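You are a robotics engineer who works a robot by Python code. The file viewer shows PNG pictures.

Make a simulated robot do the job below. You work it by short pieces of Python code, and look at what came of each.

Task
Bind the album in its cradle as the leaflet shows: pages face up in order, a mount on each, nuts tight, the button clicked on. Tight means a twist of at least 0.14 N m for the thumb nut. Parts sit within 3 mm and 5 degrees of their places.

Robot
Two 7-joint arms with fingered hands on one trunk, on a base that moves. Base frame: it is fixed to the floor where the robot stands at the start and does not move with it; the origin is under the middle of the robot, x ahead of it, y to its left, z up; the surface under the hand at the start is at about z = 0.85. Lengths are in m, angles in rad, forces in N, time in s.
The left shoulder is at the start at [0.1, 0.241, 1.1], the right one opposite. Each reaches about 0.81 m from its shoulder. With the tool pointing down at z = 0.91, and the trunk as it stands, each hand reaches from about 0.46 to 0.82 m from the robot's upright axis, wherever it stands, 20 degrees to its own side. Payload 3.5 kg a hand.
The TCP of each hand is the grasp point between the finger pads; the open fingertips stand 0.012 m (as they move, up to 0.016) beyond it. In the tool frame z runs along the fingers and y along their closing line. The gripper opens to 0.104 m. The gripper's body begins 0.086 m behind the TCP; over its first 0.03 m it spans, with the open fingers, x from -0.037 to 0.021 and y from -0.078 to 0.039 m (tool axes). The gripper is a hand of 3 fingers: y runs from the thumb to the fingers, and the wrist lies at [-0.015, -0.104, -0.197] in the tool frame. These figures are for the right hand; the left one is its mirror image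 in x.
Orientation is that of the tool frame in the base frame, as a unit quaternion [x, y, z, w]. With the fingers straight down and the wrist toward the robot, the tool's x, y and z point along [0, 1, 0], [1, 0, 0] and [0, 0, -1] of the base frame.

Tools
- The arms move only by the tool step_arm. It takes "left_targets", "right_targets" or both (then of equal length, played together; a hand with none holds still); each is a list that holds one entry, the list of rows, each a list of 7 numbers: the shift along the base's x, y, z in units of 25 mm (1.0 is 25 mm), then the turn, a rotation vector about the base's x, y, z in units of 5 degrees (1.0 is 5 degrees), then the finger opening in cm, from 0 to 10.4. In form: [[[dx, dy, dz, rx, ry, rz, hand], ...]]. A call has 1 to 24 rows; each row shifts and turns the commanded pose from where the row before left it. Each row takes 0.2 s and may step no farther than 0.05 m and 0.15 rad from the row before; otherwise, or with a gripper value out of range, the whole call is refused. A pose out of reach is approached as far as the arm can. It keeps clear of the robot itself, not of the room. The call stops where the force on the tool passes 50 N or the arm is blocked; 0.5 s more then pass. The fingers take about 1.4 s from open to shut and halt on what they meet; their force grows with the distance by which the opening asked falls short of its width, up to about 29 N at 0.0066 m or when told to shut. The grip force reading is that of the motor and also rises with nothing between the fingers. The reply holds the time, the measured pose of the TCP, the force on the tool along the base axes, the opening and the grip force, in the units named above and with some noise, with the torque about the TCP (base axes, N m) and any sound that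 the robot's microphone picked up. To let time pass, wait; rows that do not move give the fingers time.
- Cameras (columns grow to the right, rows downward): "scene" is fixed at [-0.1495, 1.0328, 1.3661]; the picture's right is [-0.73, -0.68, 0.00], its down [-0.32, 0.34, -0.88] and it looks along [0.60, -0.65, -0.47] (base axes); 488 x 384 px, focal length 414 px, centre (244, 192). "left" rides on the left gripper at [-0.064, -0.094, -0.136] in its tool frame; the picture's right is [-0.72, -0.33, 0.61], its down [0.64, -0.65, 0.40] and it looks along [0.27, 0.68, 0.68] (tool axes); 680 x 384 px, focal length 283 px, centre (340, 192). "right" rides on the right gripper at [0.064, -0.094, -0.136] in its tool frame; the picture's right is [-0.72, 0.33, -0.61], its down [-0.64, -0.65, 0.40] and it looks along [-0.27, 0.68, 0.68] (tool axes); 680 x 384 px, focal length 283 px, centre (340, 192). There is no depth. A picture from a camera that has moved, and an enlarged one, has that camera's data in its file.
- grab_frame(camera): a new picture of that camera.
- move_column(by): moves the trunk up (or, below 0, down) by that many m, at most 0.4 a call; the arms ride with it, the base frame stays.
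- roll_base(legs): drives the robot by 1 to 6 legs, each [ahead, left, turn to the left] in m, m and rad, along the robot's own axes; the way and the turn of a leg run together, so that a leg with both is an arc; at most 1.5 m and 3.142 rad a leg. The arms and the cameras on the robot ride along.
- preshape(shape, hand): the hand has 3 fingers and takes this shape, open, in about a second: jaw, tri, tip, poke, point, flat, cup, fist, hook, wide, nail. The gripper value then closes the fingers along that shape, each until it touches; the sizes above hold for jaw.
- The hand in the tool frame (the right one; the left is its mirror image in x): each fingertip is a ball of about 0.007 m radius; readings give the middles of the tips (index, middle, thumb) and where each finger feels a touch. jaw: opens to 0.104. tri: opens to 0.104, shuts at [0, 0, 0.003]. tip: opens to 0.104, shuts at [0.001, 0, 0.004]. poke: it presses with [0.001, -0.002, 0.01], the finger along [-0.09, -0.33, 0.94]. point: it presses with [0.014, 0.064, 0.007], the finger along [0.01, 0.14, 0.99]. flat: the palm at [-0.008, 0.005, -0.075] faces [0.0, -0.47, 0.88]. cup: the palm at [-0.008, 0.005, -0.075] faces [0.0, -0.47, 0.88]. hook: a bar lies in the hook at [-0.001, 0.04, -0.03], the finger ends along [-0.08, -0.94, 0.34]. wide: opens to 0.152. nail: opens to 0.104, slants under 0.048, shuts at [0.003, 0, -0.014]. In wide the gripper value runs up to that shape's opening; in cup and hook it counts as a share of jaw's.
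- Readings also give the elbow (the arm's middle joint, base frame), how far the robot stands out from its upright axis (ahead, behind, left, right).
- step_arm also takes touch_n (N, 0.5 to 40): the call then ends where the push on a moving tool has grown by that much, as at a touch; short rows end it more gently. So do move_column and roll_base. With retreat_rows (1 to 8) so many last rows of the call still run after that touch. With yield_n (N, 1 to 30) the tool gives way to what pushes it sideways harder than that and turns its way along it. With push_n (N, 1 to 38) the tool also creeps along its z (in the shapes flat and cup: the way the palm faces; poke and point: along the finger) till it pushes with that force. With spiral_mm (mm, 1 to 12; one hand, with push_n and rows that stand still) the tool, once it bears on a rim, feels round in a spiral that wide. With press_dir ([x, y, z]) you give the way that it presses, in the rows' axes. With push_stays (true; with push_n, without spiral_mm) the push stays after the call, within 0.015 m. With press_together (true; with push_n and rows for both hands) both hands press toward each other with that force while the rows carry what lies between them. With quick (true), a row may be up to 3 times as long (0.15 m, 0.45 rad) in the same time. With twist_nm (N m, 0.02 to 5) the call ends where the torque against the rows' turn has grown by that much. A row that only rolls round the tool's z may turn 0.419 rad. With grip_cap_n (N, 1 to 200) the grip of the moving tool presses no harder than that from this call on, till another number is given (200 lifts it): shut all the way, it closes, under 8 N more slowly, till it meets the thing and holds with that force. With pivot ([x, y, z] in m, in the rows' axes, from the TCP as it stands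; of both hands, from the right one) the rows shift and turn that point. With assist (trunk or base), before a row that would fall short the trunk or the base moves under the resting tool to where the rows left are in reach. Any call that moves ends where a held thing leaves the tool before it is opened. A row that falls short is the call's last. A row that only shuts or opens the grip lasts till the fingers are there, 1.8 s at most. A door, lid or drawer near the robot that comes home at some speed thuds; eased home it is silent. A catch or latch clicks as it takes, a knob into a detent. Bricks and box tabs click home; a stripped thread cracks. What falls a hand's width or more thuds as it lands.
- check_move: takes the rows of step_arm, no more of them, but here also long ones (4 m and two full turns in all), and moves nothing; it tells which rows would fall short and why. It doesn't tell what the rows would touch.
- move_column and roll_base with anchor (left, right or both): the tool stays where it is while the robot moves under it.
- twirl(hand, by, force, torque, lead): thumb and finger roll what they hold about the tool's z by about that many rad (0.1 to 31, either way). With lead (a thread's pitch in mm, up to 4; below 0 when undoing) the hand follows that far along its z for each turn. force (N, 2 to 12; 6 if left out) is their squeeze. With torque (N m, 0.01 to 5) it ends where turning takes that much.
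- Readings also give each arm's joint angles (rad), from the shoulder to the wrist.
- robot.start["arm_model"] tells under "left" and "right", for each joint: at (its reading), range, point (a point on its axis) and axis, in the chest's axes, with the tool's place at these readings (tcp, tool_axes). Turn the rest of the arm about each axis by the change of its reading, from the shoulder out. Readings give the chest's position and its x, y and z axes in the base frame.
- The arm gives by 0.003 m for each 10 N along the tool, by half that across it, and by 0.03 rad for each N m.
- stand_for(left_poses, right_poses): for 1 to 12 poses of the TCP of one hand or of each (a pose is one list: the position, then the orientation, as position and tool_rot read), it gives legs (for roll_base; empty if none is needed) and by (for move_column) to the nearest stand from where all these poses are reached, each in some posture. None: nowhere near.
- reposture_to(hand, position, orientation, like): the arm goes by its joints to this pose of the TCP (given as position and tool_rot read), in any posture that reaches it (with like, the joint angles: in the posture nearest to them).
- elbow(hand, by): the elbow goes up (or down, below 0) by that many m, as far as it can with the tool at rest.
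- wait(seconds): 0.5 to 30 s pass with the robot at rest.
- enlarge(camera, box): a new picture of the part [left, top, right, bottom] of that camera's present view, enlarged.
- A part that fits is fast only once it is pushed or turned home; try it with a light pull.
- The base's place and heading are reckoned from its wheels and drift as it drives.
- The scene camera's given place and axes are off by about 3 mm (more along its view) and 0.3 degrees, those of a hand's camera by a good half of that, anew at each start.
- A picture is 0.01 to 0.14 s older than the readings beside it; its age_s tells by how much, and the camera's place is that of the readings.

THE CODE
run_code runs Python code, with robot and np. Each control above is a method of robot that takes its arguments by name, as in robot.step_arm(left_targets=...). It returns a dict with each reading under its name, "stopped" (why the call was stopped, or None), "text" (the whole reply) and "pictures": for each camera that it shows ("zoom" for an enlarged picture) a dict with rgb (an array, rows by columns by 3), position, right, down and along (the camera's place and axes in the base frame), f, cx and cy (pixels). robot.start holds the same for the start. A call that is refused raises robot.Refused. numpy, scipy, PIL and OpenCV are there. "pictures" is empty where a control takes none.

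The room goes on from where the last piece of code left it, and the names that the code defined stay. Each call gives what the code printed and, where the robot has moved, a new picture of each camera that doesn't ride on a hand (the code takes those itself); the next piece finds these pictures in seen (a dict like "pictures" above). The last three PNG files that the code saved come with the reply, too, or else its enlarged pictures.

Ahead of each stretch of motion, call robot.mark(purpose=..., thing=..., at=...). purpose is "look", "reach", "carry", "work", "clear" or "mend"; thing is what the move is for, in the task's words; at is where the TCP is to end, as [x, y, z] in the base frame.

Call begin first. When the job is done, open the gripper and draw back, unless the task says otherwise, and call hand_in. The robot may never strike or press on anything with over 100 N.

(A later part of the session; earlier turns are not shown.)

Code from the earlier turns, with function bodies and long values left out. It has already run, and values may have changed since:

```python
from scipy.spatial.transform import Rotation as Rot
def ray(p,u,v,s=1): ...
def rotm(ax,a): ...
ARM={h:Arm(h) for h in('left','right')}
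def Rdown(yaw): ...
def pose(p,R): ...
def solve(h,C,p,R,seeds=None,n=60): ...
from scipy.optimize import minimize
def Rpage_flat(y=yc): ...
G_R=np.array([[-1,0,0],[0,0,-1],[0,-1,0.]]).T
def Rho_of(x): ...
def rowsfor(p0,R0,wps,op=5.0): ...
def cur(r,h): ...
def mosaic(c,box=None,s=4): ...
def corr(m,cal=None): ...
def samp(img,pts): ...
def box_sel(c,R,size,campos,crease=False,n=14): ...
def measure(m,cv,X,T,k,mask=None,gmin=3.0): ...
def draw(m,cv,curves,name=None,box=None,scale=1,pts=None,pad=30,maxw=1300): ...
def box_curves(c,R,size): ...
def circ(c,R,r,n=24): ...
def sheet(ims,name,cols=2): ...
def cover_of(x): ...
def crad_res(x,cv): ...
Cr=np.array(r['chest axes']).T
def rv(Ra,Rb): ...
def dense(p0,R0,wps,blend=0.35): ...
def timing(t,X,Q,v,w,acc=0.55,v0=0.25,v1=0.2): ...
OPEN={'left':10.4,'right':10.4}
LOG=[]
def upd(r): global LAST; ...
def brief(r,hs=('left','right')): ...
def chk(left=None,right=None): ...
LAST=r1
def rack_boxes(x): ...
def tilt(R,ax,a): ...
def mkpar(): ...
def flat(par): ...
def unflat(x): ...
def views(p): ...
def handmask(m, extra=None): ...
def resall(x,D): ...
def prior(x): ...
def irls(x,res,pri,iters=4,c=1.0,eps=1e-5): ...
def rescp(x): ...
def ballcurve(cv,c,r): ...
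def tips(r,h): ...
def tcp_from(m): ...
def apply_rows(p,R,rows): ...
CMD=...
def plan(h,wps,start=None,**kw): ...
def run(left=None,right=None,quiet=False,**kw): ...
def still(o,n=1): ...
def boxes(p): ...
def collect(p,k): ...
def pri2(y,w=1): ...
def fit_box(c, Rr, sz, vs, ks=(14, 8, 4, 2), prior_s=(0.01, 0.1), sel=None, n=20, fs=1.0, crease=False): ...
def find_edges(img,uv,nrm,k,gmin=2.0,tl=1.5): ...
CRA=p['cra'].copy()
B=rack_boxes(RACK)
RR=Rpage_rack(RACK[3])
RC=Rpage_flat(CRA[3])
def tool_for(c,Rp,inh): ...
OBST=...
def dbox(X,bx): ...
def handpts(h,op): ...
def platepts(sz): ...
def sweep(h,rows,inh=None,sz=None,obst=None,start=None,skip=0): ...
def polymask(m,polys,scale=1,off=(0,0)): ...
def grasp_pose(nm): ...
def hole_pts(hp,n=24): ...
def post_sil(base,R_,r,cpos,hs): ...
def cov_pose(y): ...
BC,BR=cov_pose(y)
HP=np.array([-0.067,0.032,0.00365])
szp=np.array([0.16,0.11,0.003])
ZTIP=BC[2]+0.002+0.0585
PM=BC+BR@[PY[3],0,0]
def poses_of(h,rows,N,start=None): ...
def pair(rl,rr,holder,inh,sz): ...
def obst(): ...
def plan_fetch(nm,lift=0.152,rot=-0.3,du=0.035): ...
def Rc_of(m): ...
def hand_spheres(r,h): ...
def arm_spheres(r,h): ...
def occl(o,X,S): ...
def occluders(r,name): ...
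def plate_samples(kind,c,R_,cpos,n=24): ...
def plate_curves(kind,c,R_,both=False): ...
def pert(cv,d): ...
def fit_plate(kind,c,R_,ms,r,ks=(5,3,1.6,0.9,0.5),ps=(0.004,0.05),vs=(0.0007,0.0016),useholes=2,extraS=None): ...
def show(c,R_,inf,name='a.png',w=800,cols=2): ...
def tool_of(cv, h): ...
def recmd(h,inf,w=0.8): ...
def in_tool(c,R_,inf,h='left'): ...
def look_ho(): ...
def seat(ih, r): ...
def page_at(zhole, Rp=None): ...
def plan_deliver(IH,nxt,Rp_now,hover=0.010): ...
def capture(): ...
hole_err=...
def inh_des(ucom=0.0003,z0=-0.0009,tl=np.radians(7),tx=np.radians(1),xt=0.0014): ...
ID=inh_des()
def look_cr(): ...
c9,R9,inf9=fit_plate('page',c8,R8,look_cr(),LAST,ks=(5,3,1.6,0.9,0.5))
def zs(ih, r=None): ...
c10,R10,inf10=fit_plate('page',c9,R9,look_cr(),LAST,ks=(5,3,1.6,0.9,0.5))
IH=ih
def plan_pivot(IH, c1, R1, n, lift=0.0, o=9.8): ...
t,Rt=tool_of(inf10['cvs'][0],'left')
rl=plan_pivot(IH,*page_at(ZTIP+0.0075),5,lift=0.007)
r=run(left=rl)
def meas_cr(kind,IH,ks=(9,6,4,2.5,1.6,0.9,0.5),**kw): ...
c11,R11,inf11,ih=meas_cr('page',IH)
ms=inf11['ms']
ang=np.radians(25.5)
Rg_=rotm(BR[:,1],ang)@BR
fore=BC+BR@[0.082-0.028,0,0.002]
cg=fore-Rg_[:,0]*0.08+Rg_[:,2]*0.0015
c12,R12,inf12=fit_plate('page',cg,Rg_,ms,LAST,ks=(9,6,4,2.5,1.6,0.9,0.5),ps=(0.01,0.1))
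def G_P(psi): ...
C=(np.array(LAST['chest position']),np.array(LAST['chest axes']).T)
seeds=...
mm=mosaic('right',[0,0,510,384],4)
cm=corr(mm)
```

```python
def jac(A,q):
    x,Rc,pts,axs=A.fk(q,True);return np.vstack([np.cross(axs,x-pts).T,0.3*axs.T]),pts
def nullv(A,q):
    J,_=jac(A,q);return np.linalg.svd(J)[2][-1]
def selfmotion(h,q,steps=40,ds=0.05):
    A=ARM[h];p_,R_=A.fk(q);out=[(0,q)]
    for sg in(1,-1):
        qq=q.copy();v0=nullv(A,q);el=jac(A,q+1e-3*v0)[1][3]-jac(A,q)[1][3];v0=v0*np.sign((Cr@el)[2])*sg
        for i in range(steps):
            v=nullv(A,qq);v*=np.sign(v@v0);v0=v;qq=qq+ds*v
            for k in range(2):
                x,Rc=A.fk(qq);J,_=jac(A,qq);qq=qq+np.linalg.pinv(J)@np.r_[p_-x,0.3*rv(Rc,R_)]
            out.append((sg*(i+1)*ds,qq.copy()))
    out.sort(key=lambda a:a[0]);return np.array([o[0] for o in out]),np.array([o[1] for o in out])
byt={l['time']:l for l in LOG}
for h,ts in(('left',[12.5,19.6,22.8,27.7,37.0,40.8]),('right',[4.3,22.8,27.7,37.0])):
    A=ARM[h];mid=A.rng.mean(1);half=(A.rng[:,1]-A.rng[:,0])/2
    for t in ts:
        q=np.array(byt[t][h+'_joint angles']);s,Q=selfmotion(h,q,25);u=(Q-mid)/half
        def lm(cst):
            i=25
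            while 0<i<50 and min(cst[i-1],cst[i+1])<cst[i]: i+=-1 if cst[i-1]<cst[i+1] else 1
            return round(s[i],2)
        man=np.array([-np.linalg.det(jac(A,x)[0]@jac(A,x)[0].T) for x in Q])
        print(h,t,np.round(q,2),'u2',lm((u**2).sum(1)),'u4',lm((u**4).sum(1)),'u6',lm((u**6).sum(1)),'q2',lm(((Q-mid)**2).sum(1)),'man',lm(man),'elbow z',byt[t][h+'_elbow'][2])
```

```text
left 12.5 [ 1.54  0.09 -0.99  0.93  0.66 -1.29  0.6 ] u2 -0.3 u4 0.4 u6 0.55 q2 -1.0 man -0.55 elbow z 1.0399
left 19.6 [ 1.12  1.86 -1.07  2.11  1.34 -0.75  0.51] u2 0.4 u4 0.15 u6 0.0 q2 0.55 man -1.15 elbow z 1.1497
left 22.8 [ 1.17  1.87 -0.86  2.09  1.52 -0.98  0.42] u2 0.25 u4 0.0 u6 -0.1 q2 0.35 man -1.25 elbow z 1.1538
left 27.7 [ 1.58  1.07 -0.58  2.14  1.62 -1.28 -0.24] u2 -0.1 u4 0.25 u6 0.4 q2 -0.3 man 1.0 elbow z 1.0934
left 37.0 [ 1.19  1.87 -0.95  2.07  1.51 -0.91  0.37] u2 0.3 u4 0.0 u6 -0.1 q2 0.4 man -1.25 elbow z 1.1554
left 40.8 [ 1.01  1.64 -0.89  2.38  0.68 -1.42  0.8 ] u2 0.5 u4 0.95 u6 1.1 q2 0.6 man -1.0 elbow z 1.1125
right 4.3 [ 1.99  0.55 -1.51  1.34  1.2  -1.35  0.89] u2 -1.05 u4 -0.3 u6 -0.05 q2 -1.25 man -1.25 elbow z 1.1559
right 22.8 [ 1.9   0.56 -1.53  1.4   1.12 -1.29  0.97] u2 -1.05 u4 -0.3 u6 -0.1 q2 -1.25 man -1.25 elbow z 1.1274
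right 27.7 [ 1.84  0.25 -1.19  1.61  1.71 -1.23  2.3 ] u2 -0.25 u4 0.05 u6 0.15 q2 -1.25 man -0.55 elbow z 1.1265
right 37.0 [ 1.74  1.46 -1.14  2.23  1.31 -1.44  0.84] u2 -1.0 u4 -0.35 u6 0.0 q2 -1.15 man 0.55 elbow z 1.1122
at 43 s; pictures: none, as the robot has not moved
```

```python
rng_=np.random.default_rng(0)
def cost6(h,q):
    A=ARM[h];u=(q-A.rng.mean(1))/((A.rng[:,1]-A.rng[:,0])/2);return (u**6).sum()
def allsol(h,p,R_,n=24,Cc=None):
    Cc=Cc or C;A=ARM[h];out=[]
    for i in range(n):
        q0=A.rng[:,0]+(A.rng[:,1]-A.rng[:,0])*(0.15+0.7*rng_.random(7));q0[3]=2.0
        q,e=A.ik(Cc[1].T@(p-Cc[0]),Cc[1].T@R_,q0,n=150,wn=0.25)
        if e<1e-4 and not any(np.abs(q-o).max()<0.35 for o in out): out.append(q)
    return sorted(out,key=lambda q:cost6(h,q))
def armpts(h,q,Cc=None): Cc=Cc or C;return Cc[0]+ARM[h].fk(q,True)[2]@Cc[1].T
PSI=np.radians(20);gP=np.array([-0.012,-0.051,0])
Rp=rotm(BR[:,1],-np.radians(5))@BR;c_,_=page_at(0.935,Rp);ptc=c_+Rp@gP;Rtc=Rp@G_P(PSI)
SOL=allsol('left',ptc,Rtc)
for q in SOL: print(np.round(q,2),round(cost6('left',q),2),'elbow',armpts('left',q)[3])
print('regrasp');ptr=c12+R12@[-0.03,-0.049,0];Rtr=R12@G_P(np.radians(25))
for q in allsol('left',ptr,Rtr): print(np.round(q,2),round(cost6('left',q),2),'elbow',armpts('left',q)[3],armpts('left',q)[5])
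```

```text
[-0.45  0.59  1.14  2.24 -1.56  1.29 -0.46] 0.41 elbow [-0.1491  0.5184  0.911 ]
[ 1.26  2.25 -1.6   2.24 -0.29  0.3  -1.39] 0.53 elbow [-0.1697  0.5787  1.1873]
[ 2.49  0.45  1.99  2.24 -1.47 -1.57  0.29] 0.9 elbow [0.1946 0.5701 1.2595]
[-0.41  0.57  1.14  2.24  1.56 -1.33  2.68] 0.92 elbow [-0.141  0.516  0.902]
[ 1.59  2.27 -1.74  2.24  2.25 -0.43  2.29] 1.02 elbow [-0.1941  0.5687  1.1322]
[ 2.46  0.44  1.98  2.24  1.69  1.6  -2.84] 1.65 elbow [0.2003 0.5687 1.2552]
regrasp
[-0.47  0.63  1.11  2.3  -1.9   1.3  -0.71] 0.57 elbow [-0.1493  0.5283  0.9195] [0.0659 0.6522 1.0487]
[ 0.82  2.27 -1.36  2.3  -0.78 -0.07 -1.21] 0.61 elbow [-0.1183  0.5874  1.2493] [0.0659 0.6522 1.0487]
[ 1.28  2.24 -1.56  2.3  -1.81  0.26 -0.3 ] 0.65 elbow [-0.1684  0.5811  1.1844] [0.0658 0.6523 1.0487]
[-0.3   0.56  1.1   2.3   1.19 -1.46  2.37] 0.76 elbow [-0.1191  0.5186  0.8869] [0.0659 0.6524 1.0488]
[ 0.77  2.28 -1.34  2.3   2.13  0.1   2.18] 0.92 elbow [-0.1119  0.5877  1.2551] [0.0659 0.6524 1.0487]
[ 1.8   2.27 -1.79  2.3   1.37 -0.61  2.66] 1.2 elbow [-0.1968  0.5676  1.0949] [0.0659 0.6523 1.0488]
[2.63 0.43 2.02 2.3  1.88 1.22 2.94] 1.92 elbow [0.1758 0.5592 1.2888] [0.0659 0.6523 1.0488]
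at 43 s; pictures: none, as the robot has not moved
```

```python
qA=SOL[0];qRk=np.array([1.85,0.9,-1.4,1.8,1.25,-1.4,0.9])
gR0=np.array([0.005,0.05,0])
def ikc(h,p,R_,q0,n=45): return ARM[h].ik(C[1].T@(p-C[0]),C[1].T@R_,q0,n=n,wn=0.25)
def ev2(x,verbose=False):
    Rp=Rho_of(x[3:]);pr=x[:3]+Rp@gR0;pl=x[:3]+Rp@gP
    qr,er=ikc('right',pr,Rp@G_R,np.array([1.84,0.4,-1.2,1.6,1.6,-1.2,2.0]));ql,el=ikc('left',pl,Rp@G_P(PSI),qA)
    W=np.array([1.5,1.5,1,1,.7,.7,.5])
    c=np.sum((W*(qr-qRk))**2)+np.sum((W*(ql-qA))**2)+200*(er+el)+4*(cost6('left',ql)+cost6('right',qr))
    PL=armpts('left',ql);PR=armpts('right',qr)
    low=min((x[:3]+platepts(szp)@Rp.T)[:,2].min(),(pl+0.05*(Rp@G_P(PSI))[:,1]-0.06*(Rp@G_P(PSI))[:,2])[2]-0.01,PL[5][2]-0.05)
    c+=600*max(0,1.0-low)**2+300*max(0,0.95-PL[3][2])**2*(PL[3]@[0.954,0.299,0]>0.22)
    c+=600*max(0,0.06-dbox(x[:3]+platepts(szp)@Rp.T,OBST['leaflet']).min())**2
    c+=8*(np.sum((pr-[0.64,0.03,1.09])**2)+np.sum((pl-ptc)**2))+0.5*np.sum(rv(Rp,BR)**2)
    if verbose: print('x',x,'\nR',qr,er,cost6('right',qr),'\nL',ql,el,cost6('left',ql),'low',low,'\n wrists',PR[5],PL[5],'elbows',PR[3],PL[3],'\n',Rp.T,'turn to cradle',np.degrees(np.linalg.norm(rv(Rp,BR))),'from rack',np.degrees(np.linalg.norm(rv(Rp,RR))))
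    return c
for x0 in([0.45,0.40,1.08,0.1,1.0,-1.0],[0.5,0.38,1.1,0.3,0.7,-0.7]):
    res=minimize(ev2,x0,method='Nelder-Mead',options=dict(maxfev=350,initial_simplex=np.vstack([x0,np.array(x0)+np.diag([.05,.05,.04,.3,.3,.3])])))
    print(res.fun);ev2(res.x,True)
```

```text
7.9600924959076
x [ 0.3875  0.437   1.0634  0.3903  0.745  -1.1366] 
R [ 1.7411  0.1638 -1.1904  1.5741  1.5481 -1.0862  2.0212] 1.3446897573888633e-16 0.2141396138893848 
L [-0.0575  1.0538  0.6335  2.243  -1.2506  1.022  -1.4117] 3.774886248890409e-16 0.27457906676642424 low 0.9930005688984832 
 wrists [0.4588 0.2146 1.1972] [0.1961 0.6247 1.103 ] elbows [ 0.4471 -0.0467  1.0976] [-0.0488  0.6274  0.9673] 
 [[-0.4088 -0.623  -0.6669]
 [ 0.6089 -0.7305  0.3092]
 [-0.6798 -0.2797  0.678 ]] turn to cradle 75.50048302539253 from rack 73.33136077063872
7.960092486590572
x [ 0.3875  0.437   1.0634  0.3903  0.745  -1.1367] 
R [ 1.7411  0.1638 -1.1904  1.5741  1.548  -1.0862  2.0212] 2.0703706465510298e-16 0.2141476229877841 
L [-0.0576  1.0538  0.6336  2.243  -1.2506  1.022  -1.4117] 6.190802888611272e-16 0.2745880541672664 low 0.992999727932808 
 wrists [0.4588 0.2146 1.1972] [0.196  0.6247 1.103 ] elbows [ 0.4471 -0.0466  1.0976] [-0.0488  0.6274  0.9673] 
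 [[-0.4088 -0.623  -0.6669]
 [ 0.6089 -0.7305  0.3092]
 [-0.6798 -0.2797  0.678 ]] turn to cradle 75.50076636960245 from rack 73.33138824617195
at 43 s; pictures: none, as the robot has not moved
```

```python
Rho=Rho_of([0.39,0.745,-1.137]);Pho=np.array([0.39,0.435,1.07])
OBST['table']=(np.array([0.3245*0.954+0.3*0.954-0.299*0.3,0.3245*0.299+0.3*0.299+0.954*0.3,0.833]),Rpage_flat(0.304),np.array([2.4,0.6,0.04]))
OBST['cradle']=(CRA[:3]-[0,0,0.01],RC,np.array([0.23,0.177,0.02]))
gPr=np.array([-0.03,-0.049,0]);ptr=c12+R12@gPr;Rtr=R12@G_P(np.radians(22))
def jsweep(h,qa,qb,ob,op=10.4):
    out={};tr=[]
    for a in np.linspace(0,1,21):
        q=qa+(qb-qa)*a;p_,R_=ARM[h].fk(q);p_=C[0]+C[1]@p_;R_=C[1]@R_;P,rad=handpts(h,op);X=p_+P@R_.T;pts=armpts(h,q);t=np.linspace(0,1,6)[:,None]
        X=np.vstack([X,pts[3]+(pts[5]-pts[3])*t]);rad=np.r_[rad,np.full(6,0.055)];tr.append(p_)
        for k,bx in ob.items():
            d=float((dbox(X,bx)-rad).min());out[k]=min(out.get(k,9),round(d,3))
    return out,np.array(tr)
ob={**OBST,'page':(c12,R12,szp)}
p0,R0=CMD['left']
for st_p in([0.27,0.66,1.00],[0.24,0.66,1.03]):
    qa,e=ikc('left',np.array(st_p),Rdown(0.3),np.array(LAST['left_joint angles']))
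    for back,upz in((0.05,0.06),(0.04,0.10)):
        pe=ptr-Rtr[:,2]*back+[0,0,upz];qb,e2=ikc('left',pe,Rtr,np.array([-0.47,0.63,1.11,2.3,-1.9,1.3,-0.71]))
        o,tr=jsweep('left',qa,qb,ob);print(st_p,np.round(qa,2),pe,np.round(qb,2),round(e2,4),o);print(np.round(tr[::4],3).tolist())
```

```text
[0.27, 0.66, 1.0] [ 1.34  1.95 -0.89  2.18  1.61 -1.07  0.4 ] [0.198  0.6946 0.9925] [-0.55  0.63  1.45  2.35 -1.7   1.44 -0.67] 0.0 {'leaflet': 0.1, 'box': 0.097, 'table': 0.07, 'cradle': 0.054, 'page': 0.025}
[[0.27, 0.66, 1.0], [0.435, 0.62, 1.126], [0.444, 0.519, 1.252], [0.367, 0.483, 1.265], [0.329, 0.535, 1.149], [0.198, 0.695, 0.992]]
[0.27, 0.66, 1.0] [ 1.34  1.95 -0.89  2.18  1.61 -1.07  0.4 ] [0.2079 0.6943 1.0309] [-0.55  0.76  1.53  2.34 -1.64  1.51 -0.57] 0.0 {'leaflet': 0.104, 'box': 0.117, 'table': 0.108, 'cradle': 0.092, 'page': 0.033}
[[0.27, 0.66, 1.0], [0.431, 0.623, 1.137], [0.437, 0.516, 1.267], [0.36, 0.47, 1.278], [0.325, 0.524, 1.167], [0.208, 0.694, 1.031]]
[0.24, 0.66, 1.03] [ 1.49  2.01 -0.9   2.18  1.71 -1.19  0.32] [0.198  0.6946 0.9925] [-0.55  0.63  1.45  2.35 -1.7   1.44 -0.67] 0.0 {'leaflet': 0.132, 'box': 0.106, 'table': 0.07, 'cradle': 0.054, 'page': 0.027}
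[[0.24, 0.66, 1.03], [0.413, 0.638, 1.16], [0.435, 0.529, 1.285], [0.36, 0.484, 1.292], [0.327, 0.532, 1.166], [0.198, 0.695, 0.992]]
[0.24, 0.66, 1.03] [ 1.49  2.01 -0.9   2.18  1.71 -1.19  0.32] [0.2079 0.6943 1.0309] [-0.55  0.76  1.53  2.34 -1.64  1.51 -0.57] 0.0 {'leaflet': 0.138, 'box': 0.124, 'table': 0.108, 'cradle': 0.092, 'page': 0.033}
[[0.24, 0.66, 1.03], [0.409, 0.641, 1.171], [0.427, 0.525, 1.3], [0.352, 0.47, 1.305], [0.323, 0.52, 1.184], [0.208, 0.694, 1.031]]
at 43 s; pictures: none, as the robot has not moved
```

```python
robot.mark(purpose='mend',thing='purple page',at=list(map(float,ptr)))
p0,R0=CMD['left']
rl=plan('left',[(p0+[-0.003,0,0.03],R0),(np.array([0.26,0.665,1.01]),Rdown(0.35))],op=[(0.9,2.2)])
r=run(left=rl)
pe=ptr-Rtr[:,2]*0.05+[0,0,0.06];qb,e2=ikc('left',pe,Rtr,np.array([-0.47,0.63,1.11,2.3,-1.9,1.3,-0.71]))
try:
    r=upd(robot.reposture_to(hand='left',position=list(map(float,pe)),orientation=pose(pe,Rtr)[3:],like=list(map(float,qb))));brief(r);CMD['left']=(pe.copy(),Rtr.copy());print(r['left_elbow'],r['left_fingertips'],pe)
    m=mosaic('left',None,2);draw(m,corr(m),plate_curves('page',c12,R12),'a.png',box=[0,0,1360,768],scale=1)
except robot.Refused as e: print('refused',e)
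```

```text
err left [-0.7 -1.4 -0.2] [-0.42 -0.4   0.31]
t=44.9 stopped=None
 left p=[0.2593, 0.6636, 1.0098] F=[0.2, -0.5, -0.5] M=[0.01, -0.01, 0.0] op=0.0248 gf=0.1 q=[1.27, 2.02, -0.83, 2.18, 1.66, -1.04, 0.42]
   left joints allow a turn about the tool's z of=[1.92, -1.047] 
 left joints allow a turn about the tool's z of: [1.92, -1.047]
t=50.1 stopped=None
 left p=[0.1976, 0.6941, 0.993] F=[-0.5, -0.3, -0.6] M=[0.02, 0.03, 0.04] op=0.0212 gf=0.0 q=[-1.09, 0.67, 1.56, 2.35, -1.54, 0.99, -0.65]
 right p=[0.5367, -0.122, 1.001] F=[0.0, 0.7, 0.1] M=[-0.01, 0.06, -0.02] op=0.0214 gf=0.1 q=[1.72, 1.45, -1.12, 2.23, 1.31, -1.44, 0.84]  
[-0.2274, 0.5179, 1.0451] [[-0.0065, 0.0177, 0.0044], [0.0109, 0.0173, 0.003], [0.0004, -0.02, 0.0028]] [0.198  0.6946 0.9925]
at 50 s; pictures: scene, a.png
```

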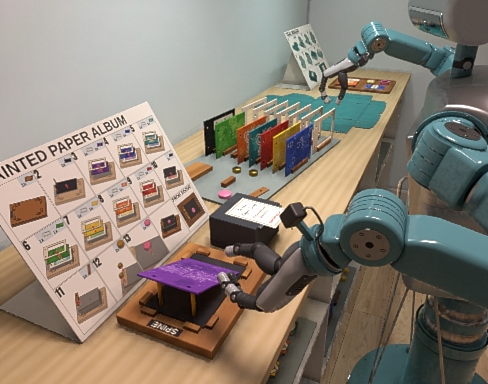

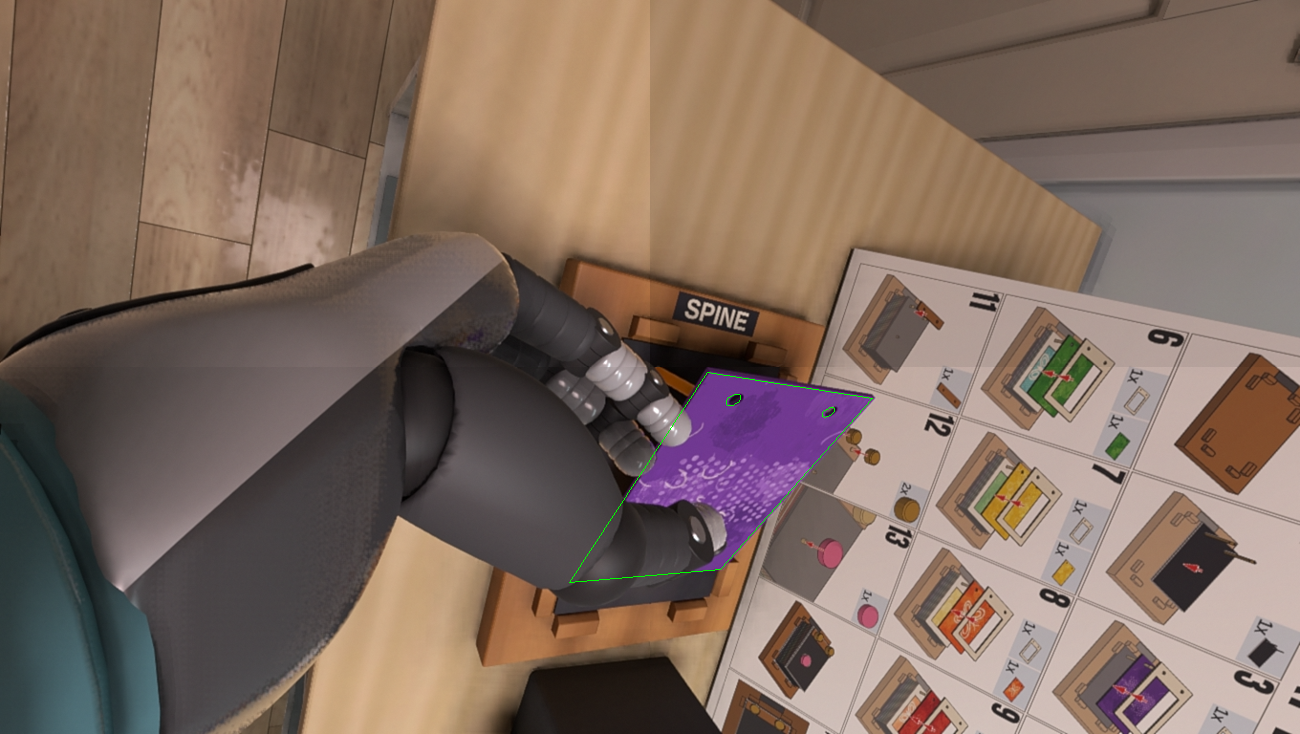

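```python
ms_=mosaic('scene',[200,192,366,330],4);cs=corr(ms_)
p_,R_=cur(LAST,'left');P,rad=handpts('left',2.2)
draw(ms_,cs,[ballcurve(cs,p_+R_@a,b) for a,b in zip(P[:9],rad[:9])],'a.png',box=[40,40,560,520],scale=2.2)
# finger profile in the tool's y-z plane
def on_plane(cv,uv,p0,n):
    o,d=ray(cv,*uv);return o+d*((p0-o)@n)/(d@n)
g=np.array([(0,y,z) for y in np.arange(-0.06,0.071,0.01) for z in np.arange(-0.12,0.011,0.01)])
cur_=[p_+np.array([(-0.006,y,-0.12),(-0.006,y,0.01)])@R_.T for y in np.arange(0,0.071,0.01)]+[p_+np.array([(-0.006,0,z),(-0.006,0.07,z)])@R_.T for z in np.arange(-0.12,0.011,0.02)]
draw(ms_,cs,cur_,'b.png',box=[40,240,460,520],scale=3)
```

```text
at 50 s; pictures: a.png, b.png
```

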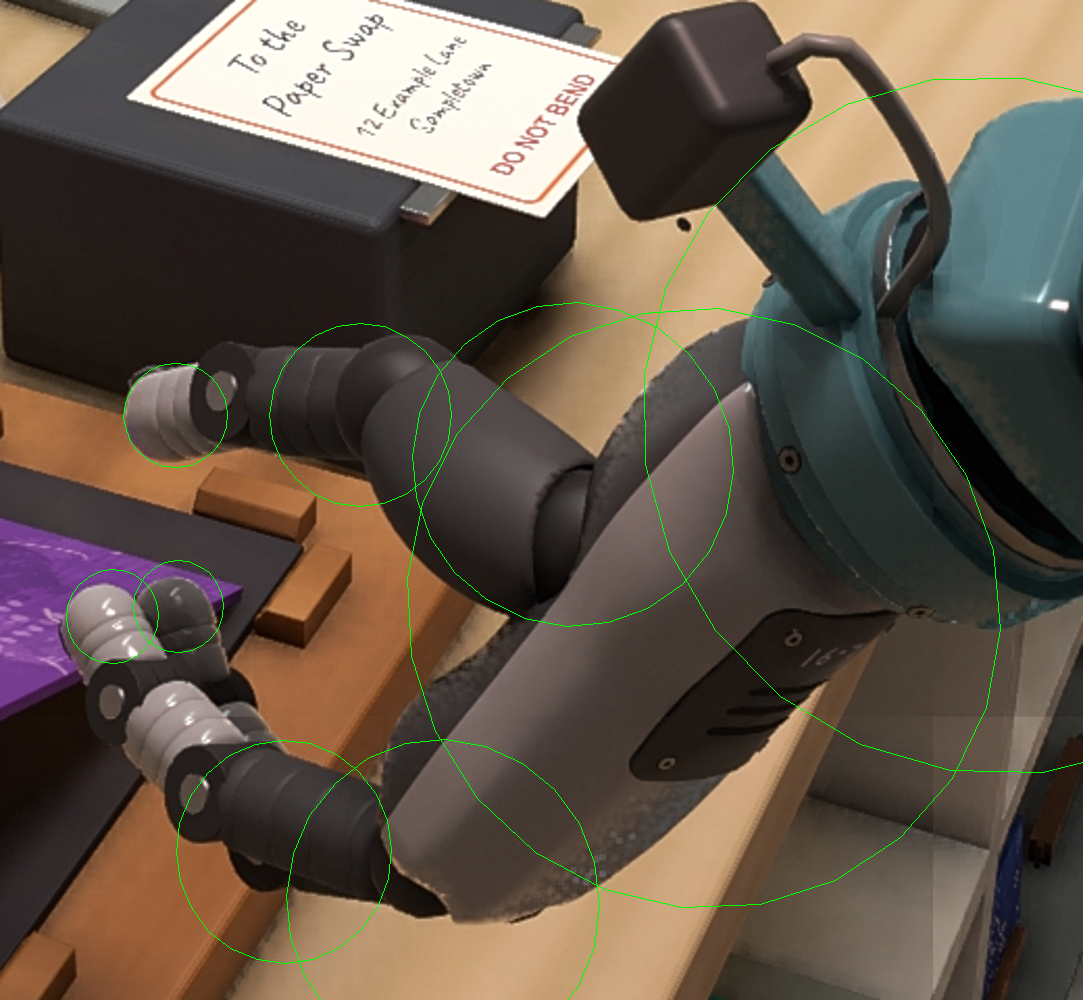

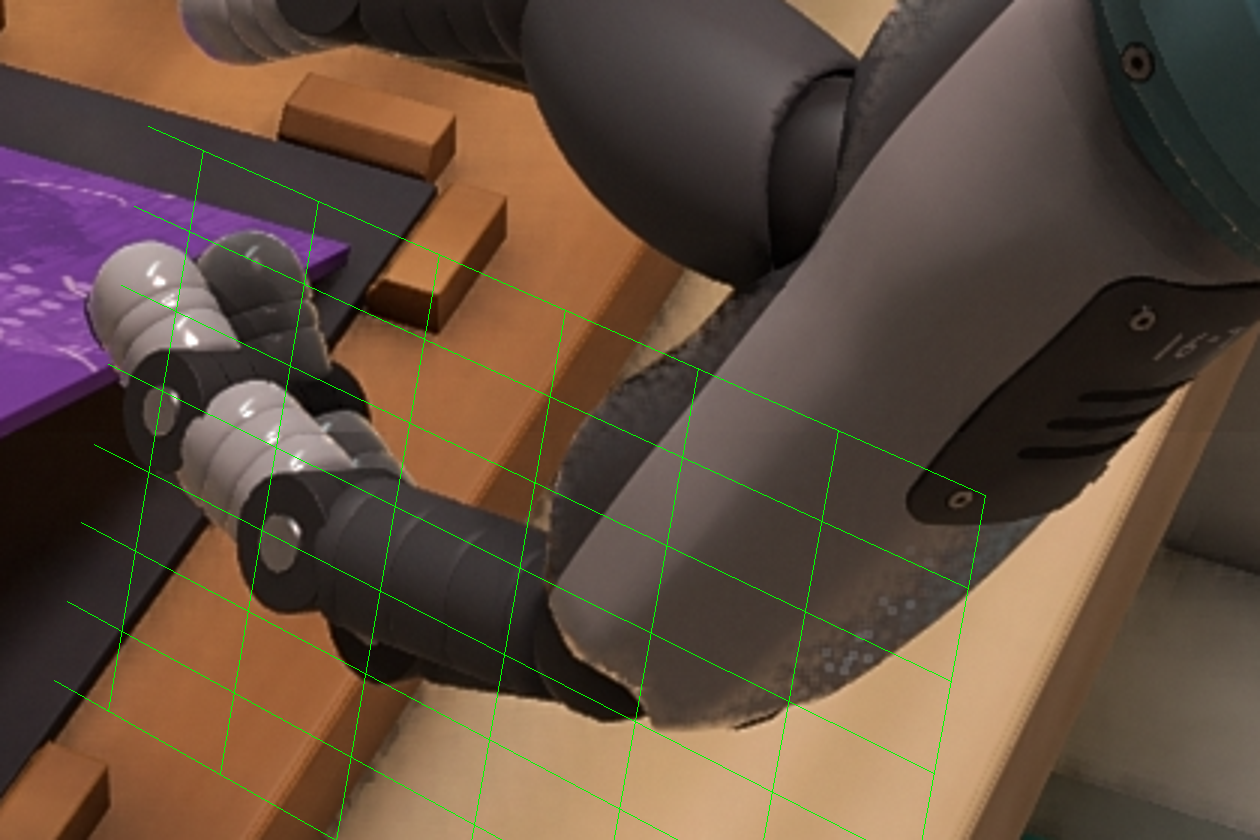

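```python
def handpts(h,op):
    s=1 if h=='right' else -1;y=max(op,0.3)/200+0.007;k=np.clip(1-(y-0.018)/0.04,0,1)
    P=[]
    for x,zp,yp in((0.006,-0.024,0.042),(-0.011,-0.036,0.046)):
        tip=np.array([x,y,0.004]);dip=np.array([x,y+0.0125*k,-0.002-0.012*(1-k)]);pip=np.array([x,yp+(y-0.018)*0.55,zp-0.008*(1-k)]);mcp=np.array([x,0.036,-0.08])
        P+=[np.r_[tip,0.0075],np.r_[dip,0.008],np.r_[(dip+pip)/2,0.0085],np.r_[pip,0.0095],np.r_[(pip+mcp)/2,0.011],np.r_[mcp,0.014]]
    P+=[[0,-y,0.002,0.009],[0,-y-0.004,-0.012,0.010],[0,-max(y,0.022),-0.04,0.014],[0,-0.025,-0.075,0.022],[-0.005,0.01,-0.095,0.025],[-0.005,-0.03,-0.12,0.04],[-0.01,-0.065,-0.155,0.045],[-0.015,-0.104,-0.197,0.055],[0.068,-0.10,-0.143,0.028]]
    P=np.array(P,float);P[:,0]*=s;return P[:,:3],P[:,3]
a_,b_2,t_,u1,u2,w1,w2=CRA[4:]
FIX={}
for su in(1,-1):
    FIX['blk%d'%su]=(CRA[:3]+RC@[su*(u1+u2)/2,-(b_2+t_/2),0.004],RC,np.array([u2-u1,t_,0.008]))
FIX['post']=(PM+BR@[0,-0.032,0.031],BR,np.array([0.006,0.006,0.059]))
def stack_box(k): return (BC+[0,0,0.003*k/2],BR,np.array([0.164,0.114,0.004+0.003*k]))
gPr=np.array([-0.032,-0.051,0]);ptr=c12+R12@gPr
OPEN['left']=1.6
rl=plan('left',[(ptr-Rtr[:,2]*0.04+[0,0,0.004],Rtr,(0.3,0.35)),(ptr,Rtr)],v=[0.022,0.010])+still(1.6)
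print(chk(left=rl),sweep('left',rl,obst={**OBST,**FIX,'cover':stack_box(0),'page':(c12,R12,szp)}))
for uu in(0.0,0.04):
  for psi in(20,25,35):
    Rp=rotm(BR[:,1],-np.radians(7))@BR;c_,_=page_at(0.935,Rp);q,e=ikc('left',c_+Rp@[uu,-0.051,0],Rp@G_P(np.radians(psi)),qA,n=80);print(uu,psi,np.round(q,2),round(e,4))
```

```text
(8, 'every row is in reach') {'leaflet': (0.157, 7), 'box': (0.162, 6), 'table': (0.024, 6), 'cradle': (0.005, 7), 'blk1': (0.088, 7), 'blk-1': (0.003, 7), 'post': (0.006, 6), 'cover': (0.012, 7), 'page': (0.005, 7)}
0.0 20 [-0.45  0.58  1.13  2.27 -1.55  1.28 -0.41] 0.0
0.0 25 [-0.46  0.62  1.13  2.2  -1.46  1.3  -0.53] 0.0
0.0 35 [-0.47  0.7   1.11  2.06 -1.3   1.35 -0.74] 0.0
0.04 20 [-0.44  0.55  1.08  2.42 -1.63  1.27 -0.29] 0.0
0.04 25 [-0.45  0.58  1.09  2.35 -1.54  1.28 -0.4 ] 0.0
0.04 35 [-0.46  0.66  1.08  2.21 -1.37  1.32 -0.62] 0.0
at 50 s; pictures: scene
```

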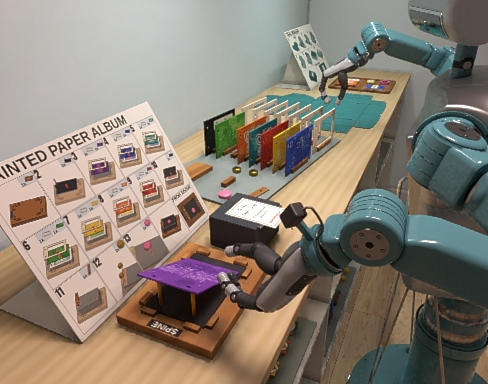

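```python
ptr=c12+R12@(gPr+[0,0,0.001])
rl=plan('left',[(ptr-Rtr[:,2]*0.042+[0,0,0.006],Rtr,(0.3,0.5)),(ptr-Rtr[:,2]*0.02,Rtr)],v=[0.022,0.010])+still(1.6)
r=run(left=rl)
def look_cr(): return [mosaic('left',[340,0,680,384],4),mosaic('scene',[122,192,300,384],4)]
c13,R13,inf13=fit_plate('page',c12,R12,look_cr(),LAST,ks=(5,3,1.6,0.9,0.5))
t,Rt=tool_of(inf13['cvs'][0],'left');print(inf13['stats'],(c13-c12)*1000,'tool-cmd',(t-CMD['left'][0])*1000,np.degrees(rv(CMD['left'][1],Rt)),inf13['dv'])
show(c13,R13,inf13)
```

```text
err left [ 1.4 -1.2 -0.5] [-0.06 -0.   -0.19]
t=51.7 stopped=None
 left p=[0.2267, 0.6932, 0.929] F=[0.6, -0.5, 0.8] M=[0.02, -0.02, -0.03] op=0.0153 gf=0.0 q=[-0.8, 0.66, 1.21, 2.33, -1.83, 1.02, -0.64]
   left joints allow a turn about the tool's z of=[3.491, -6.283] 
 left joints allow a turn about the tool's z of: [3.491, -6.283]
[(131, 0.21, 0.95), (140, 0.17, 0.99)] [ 0.1769 -0.0161 -0.0531] tool-cmd [ 2.1314  1.2171 -1.2634] [-0.1399 -0.0847 -0.1645] [[ 0.3   0.59 -0.15  1.18  0.08 -0.08]
 [-0.   -0.    0.   -0.    0.   -0.  ]]
at 52 s; pictures: scene, a.png
```

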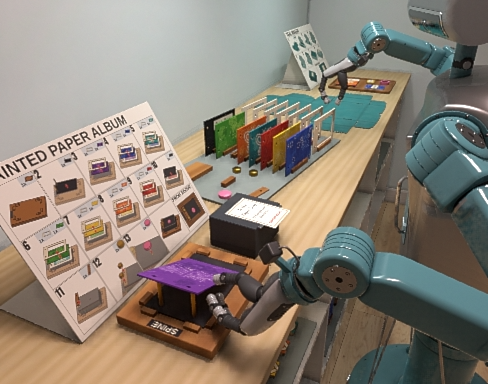

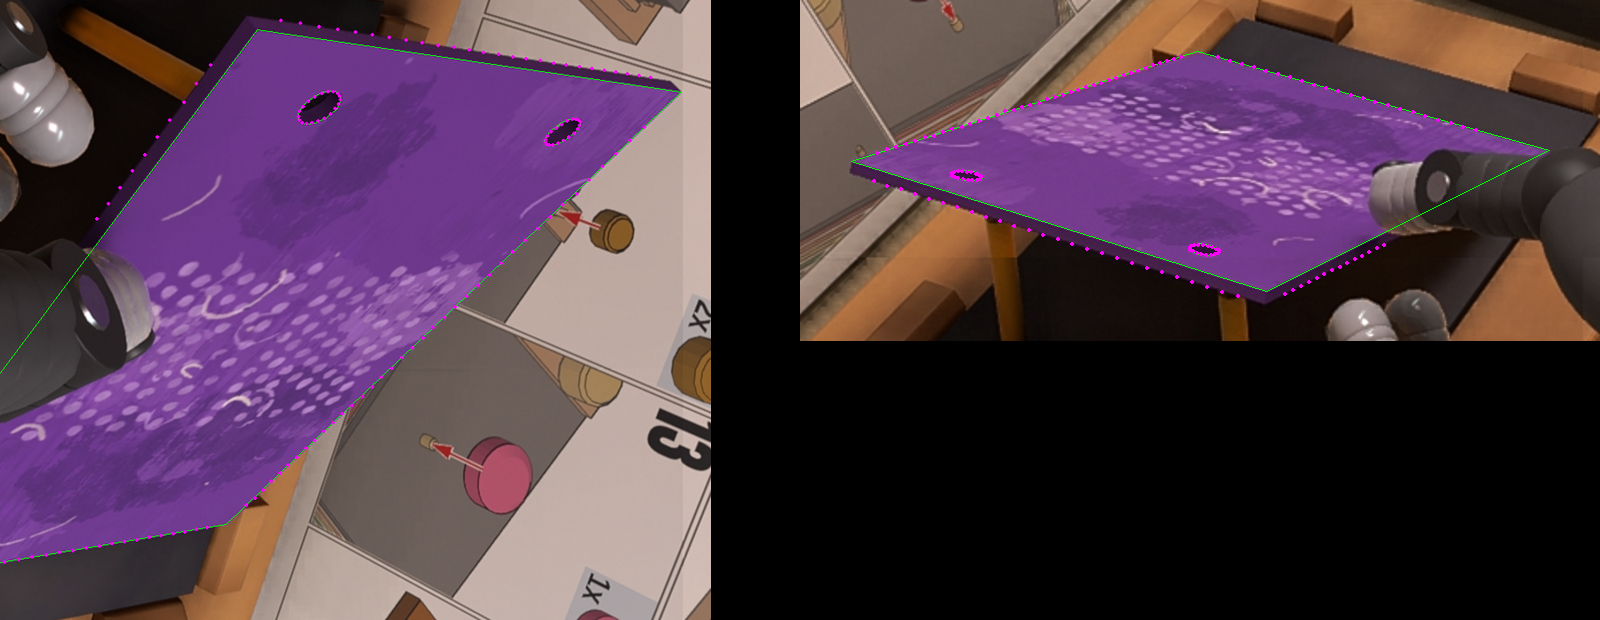

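```python
CMD['left']=(CMD['left'][0]+[0.0016,0.0,-0.0009],CMD['left'][1])
r=run(left=plan('left',[(ptr,Rtr)],v=0.008))
r=run(left=still(0.0),grip_cap_n=25);print(r['left_fingertips'])
c14,R14,inf14=fit_plate('page',c13,R13,look_cr(),LAST,ks=(7,5,3,1.6,0.9,0.5))
ih=in_tool(c14,R14,inf14);print(inf14['stats'],(c14-c13)*1000,np.degrees(rv(R13,R14)),'tcp in page',-ih[1].T@ih[0]*1000,'normal in tool',ih[1][:,2])
show(c14,R14,inf14)
```

```text
err left [-2.1  1.  -0.2] [-0.12 -0.1  -0.03]
t=52.8 stopped=None
 left p=[0.2429, 0.6948, 0.9261] F=[0.0, 0.4, 0.8] M=[0.01, 0.03, -0.03] op=0.0152 gf=0.1 q=[-0.78, 0.71, 1.17, 2.32, -1.88, 1.02, -0.58]
   left joints allow a turn about the tool's z of=[3.491, -6.283] 
 left joints allow a turn about the tool's z of: [3.491, -6.283]
  err left [-1.9  1.  -0.3] [-0.06 -0.   -0.19]
t=53.9 stopped=None
 left p=[0.2431, 0.6948, 0.926] F=[0.9, 0.1, 0.3] M=[0.03, -0.01, -0.01] op=0.0 gf=24.9 q=[-0.78, 0.71, 1.17, 2.32, -1.88, 1.02, -0.58]
   left_mean force=[-0.13, 0.13, 0.13]
   left_touch=[[-0.0047, 0.003, 0.0036], [0.0116, 0.002, 0.0039], [0.0001, -0.0015, 0.0027]]
   left joints allow a turn about the tool's z of=[3.491, -6.283] 
 left joints allow a turn about the tool's z of: [3.491, -6.283]
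[[-0.0065, 0.0069, 0.004], [0.0111, 0.007, 0.0044], [0.0007, -0.0058, 0.0032]]
[(125, 0.22, 0.93), (133, 0.22, 0.97)] [-0.1151 -0.4319  0.2538] [-0.2251  0.0036 -0.6442] tcp in page [-34.8047 -52.53     0.5175] normal in tool [ 0.0002 -1.     -0.0038]
at 54 s; pictures: scene, a.png
```

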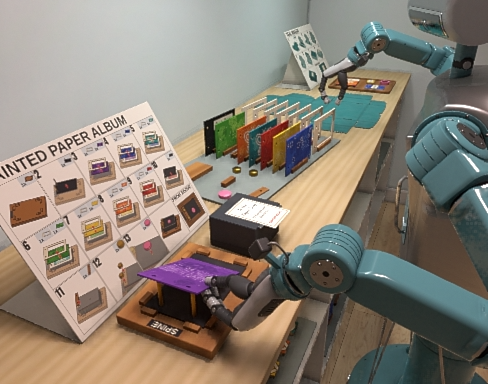

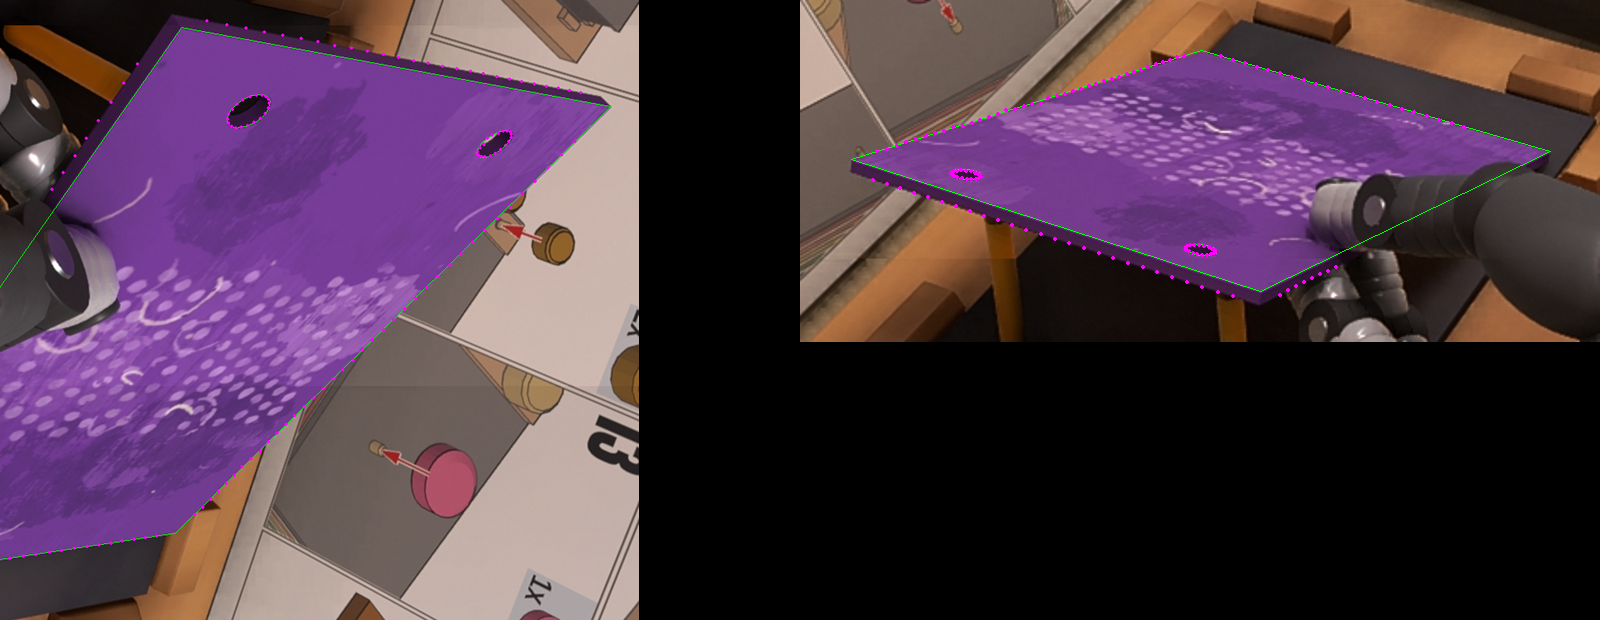

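```python
IH=ih;CMD['left']=(CMD['left'][0]+[-0.0016,0.0,0.0],CMD['left'][1])
rl=plan_pivot(IH,*page_at(ZTIP+0.008),6,lift=0.007,o=0.0)+still(0.0)
print(chk(left=rl))
r=run(left=rl)
def meas_cr(kind,IH,ks=(9,6,4,2.5,1.6,0.9,0.5),**kw):
    p_,R_=cur(LAST,'left');c,R_,inf=fit_plate(kind,p_+R_@IH[0],R_@IH[1],look_cr(),LAST,ks=ks,**kw)
    ih=in_tool(c,R_,inf);t,Rt=tool_of(inf['cvs'][0],'left')
    print('tcp in page',np.round(-ih[1].T@ih[0]*1000,1),'turn in hand',np.round(np.degrees(rv(IH[1],ih[1])),2),inf['stats'],'tool-cmd',np.round((t-CMD['left'][0])*1000,1),'sd',np.round(inf['sd'][:3]*1000,2),'\n holes',hole_err(c,R_).tolist(),'tilt',np.round(np.degrees(BR.T@rv(BR,R_)),2))
    return c,R_,inf,ih
c15,R15,inf15,ih=meas_cr('page',IH);show(c15,R15,inf15)
def post_curves(): return [circ(np.r_[(PM+BR@[0,s*0.032,0])[:2],h],BR,rr_) for s in(1,-1) for h,rr_ in((BC[2]+0.002,0.003),(ZTIP-0.0085,0.003),(ZTIP,0.002))]
sheet([draw(m,cv,post_curves(),scale=2.5,maxw=800,pad=40) for m,cv in zip(inf15['ms'],inf15['cvs'])],'b.png')
```

```text
(7, 'every row is in reach')
  err left [-0.9 -0.6  1.1] [-0.17  0.08 -0.1 ]
t=55.6 stopped=None
 left p=[0.2423, 0.686, 0.9447] F=[0.8, -0.2, 0.0] M=[0.02, 0.05, -0.01] op=0.0 gf=24.8 q=[-0.71, 0.71, 1.21, 2.18, -1.45, 1.1, -0.57]
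   left_touch=[[-0.0071, 0.0023, 0.0041], [0.0097, 0.0028, 0.0036], [-0.0018, -0.0008, 0.003]]
   left joints allow a turn about the tool's z of=[3.84, -6.283] 
 left joints allow a turn about the tool's z of: [3.84, -6.283]
tcp in page [-34.7 -53.5  -0.7] turn in hand [-1.07 -1.63  1.18] [(95, 0.41, 0.66), (139, 0.46, 0.74)] tool-cmd [-0.9  0.1 -0.1] sd [0.38 0.3  0.36] 
 holes [[-2.78, -0.77, 8.99], [-1.03, -0.74, 9.66]] tilt [-0.61  1.4   1.56]
at 56 s; pictures: scene, a.png, b.png
```

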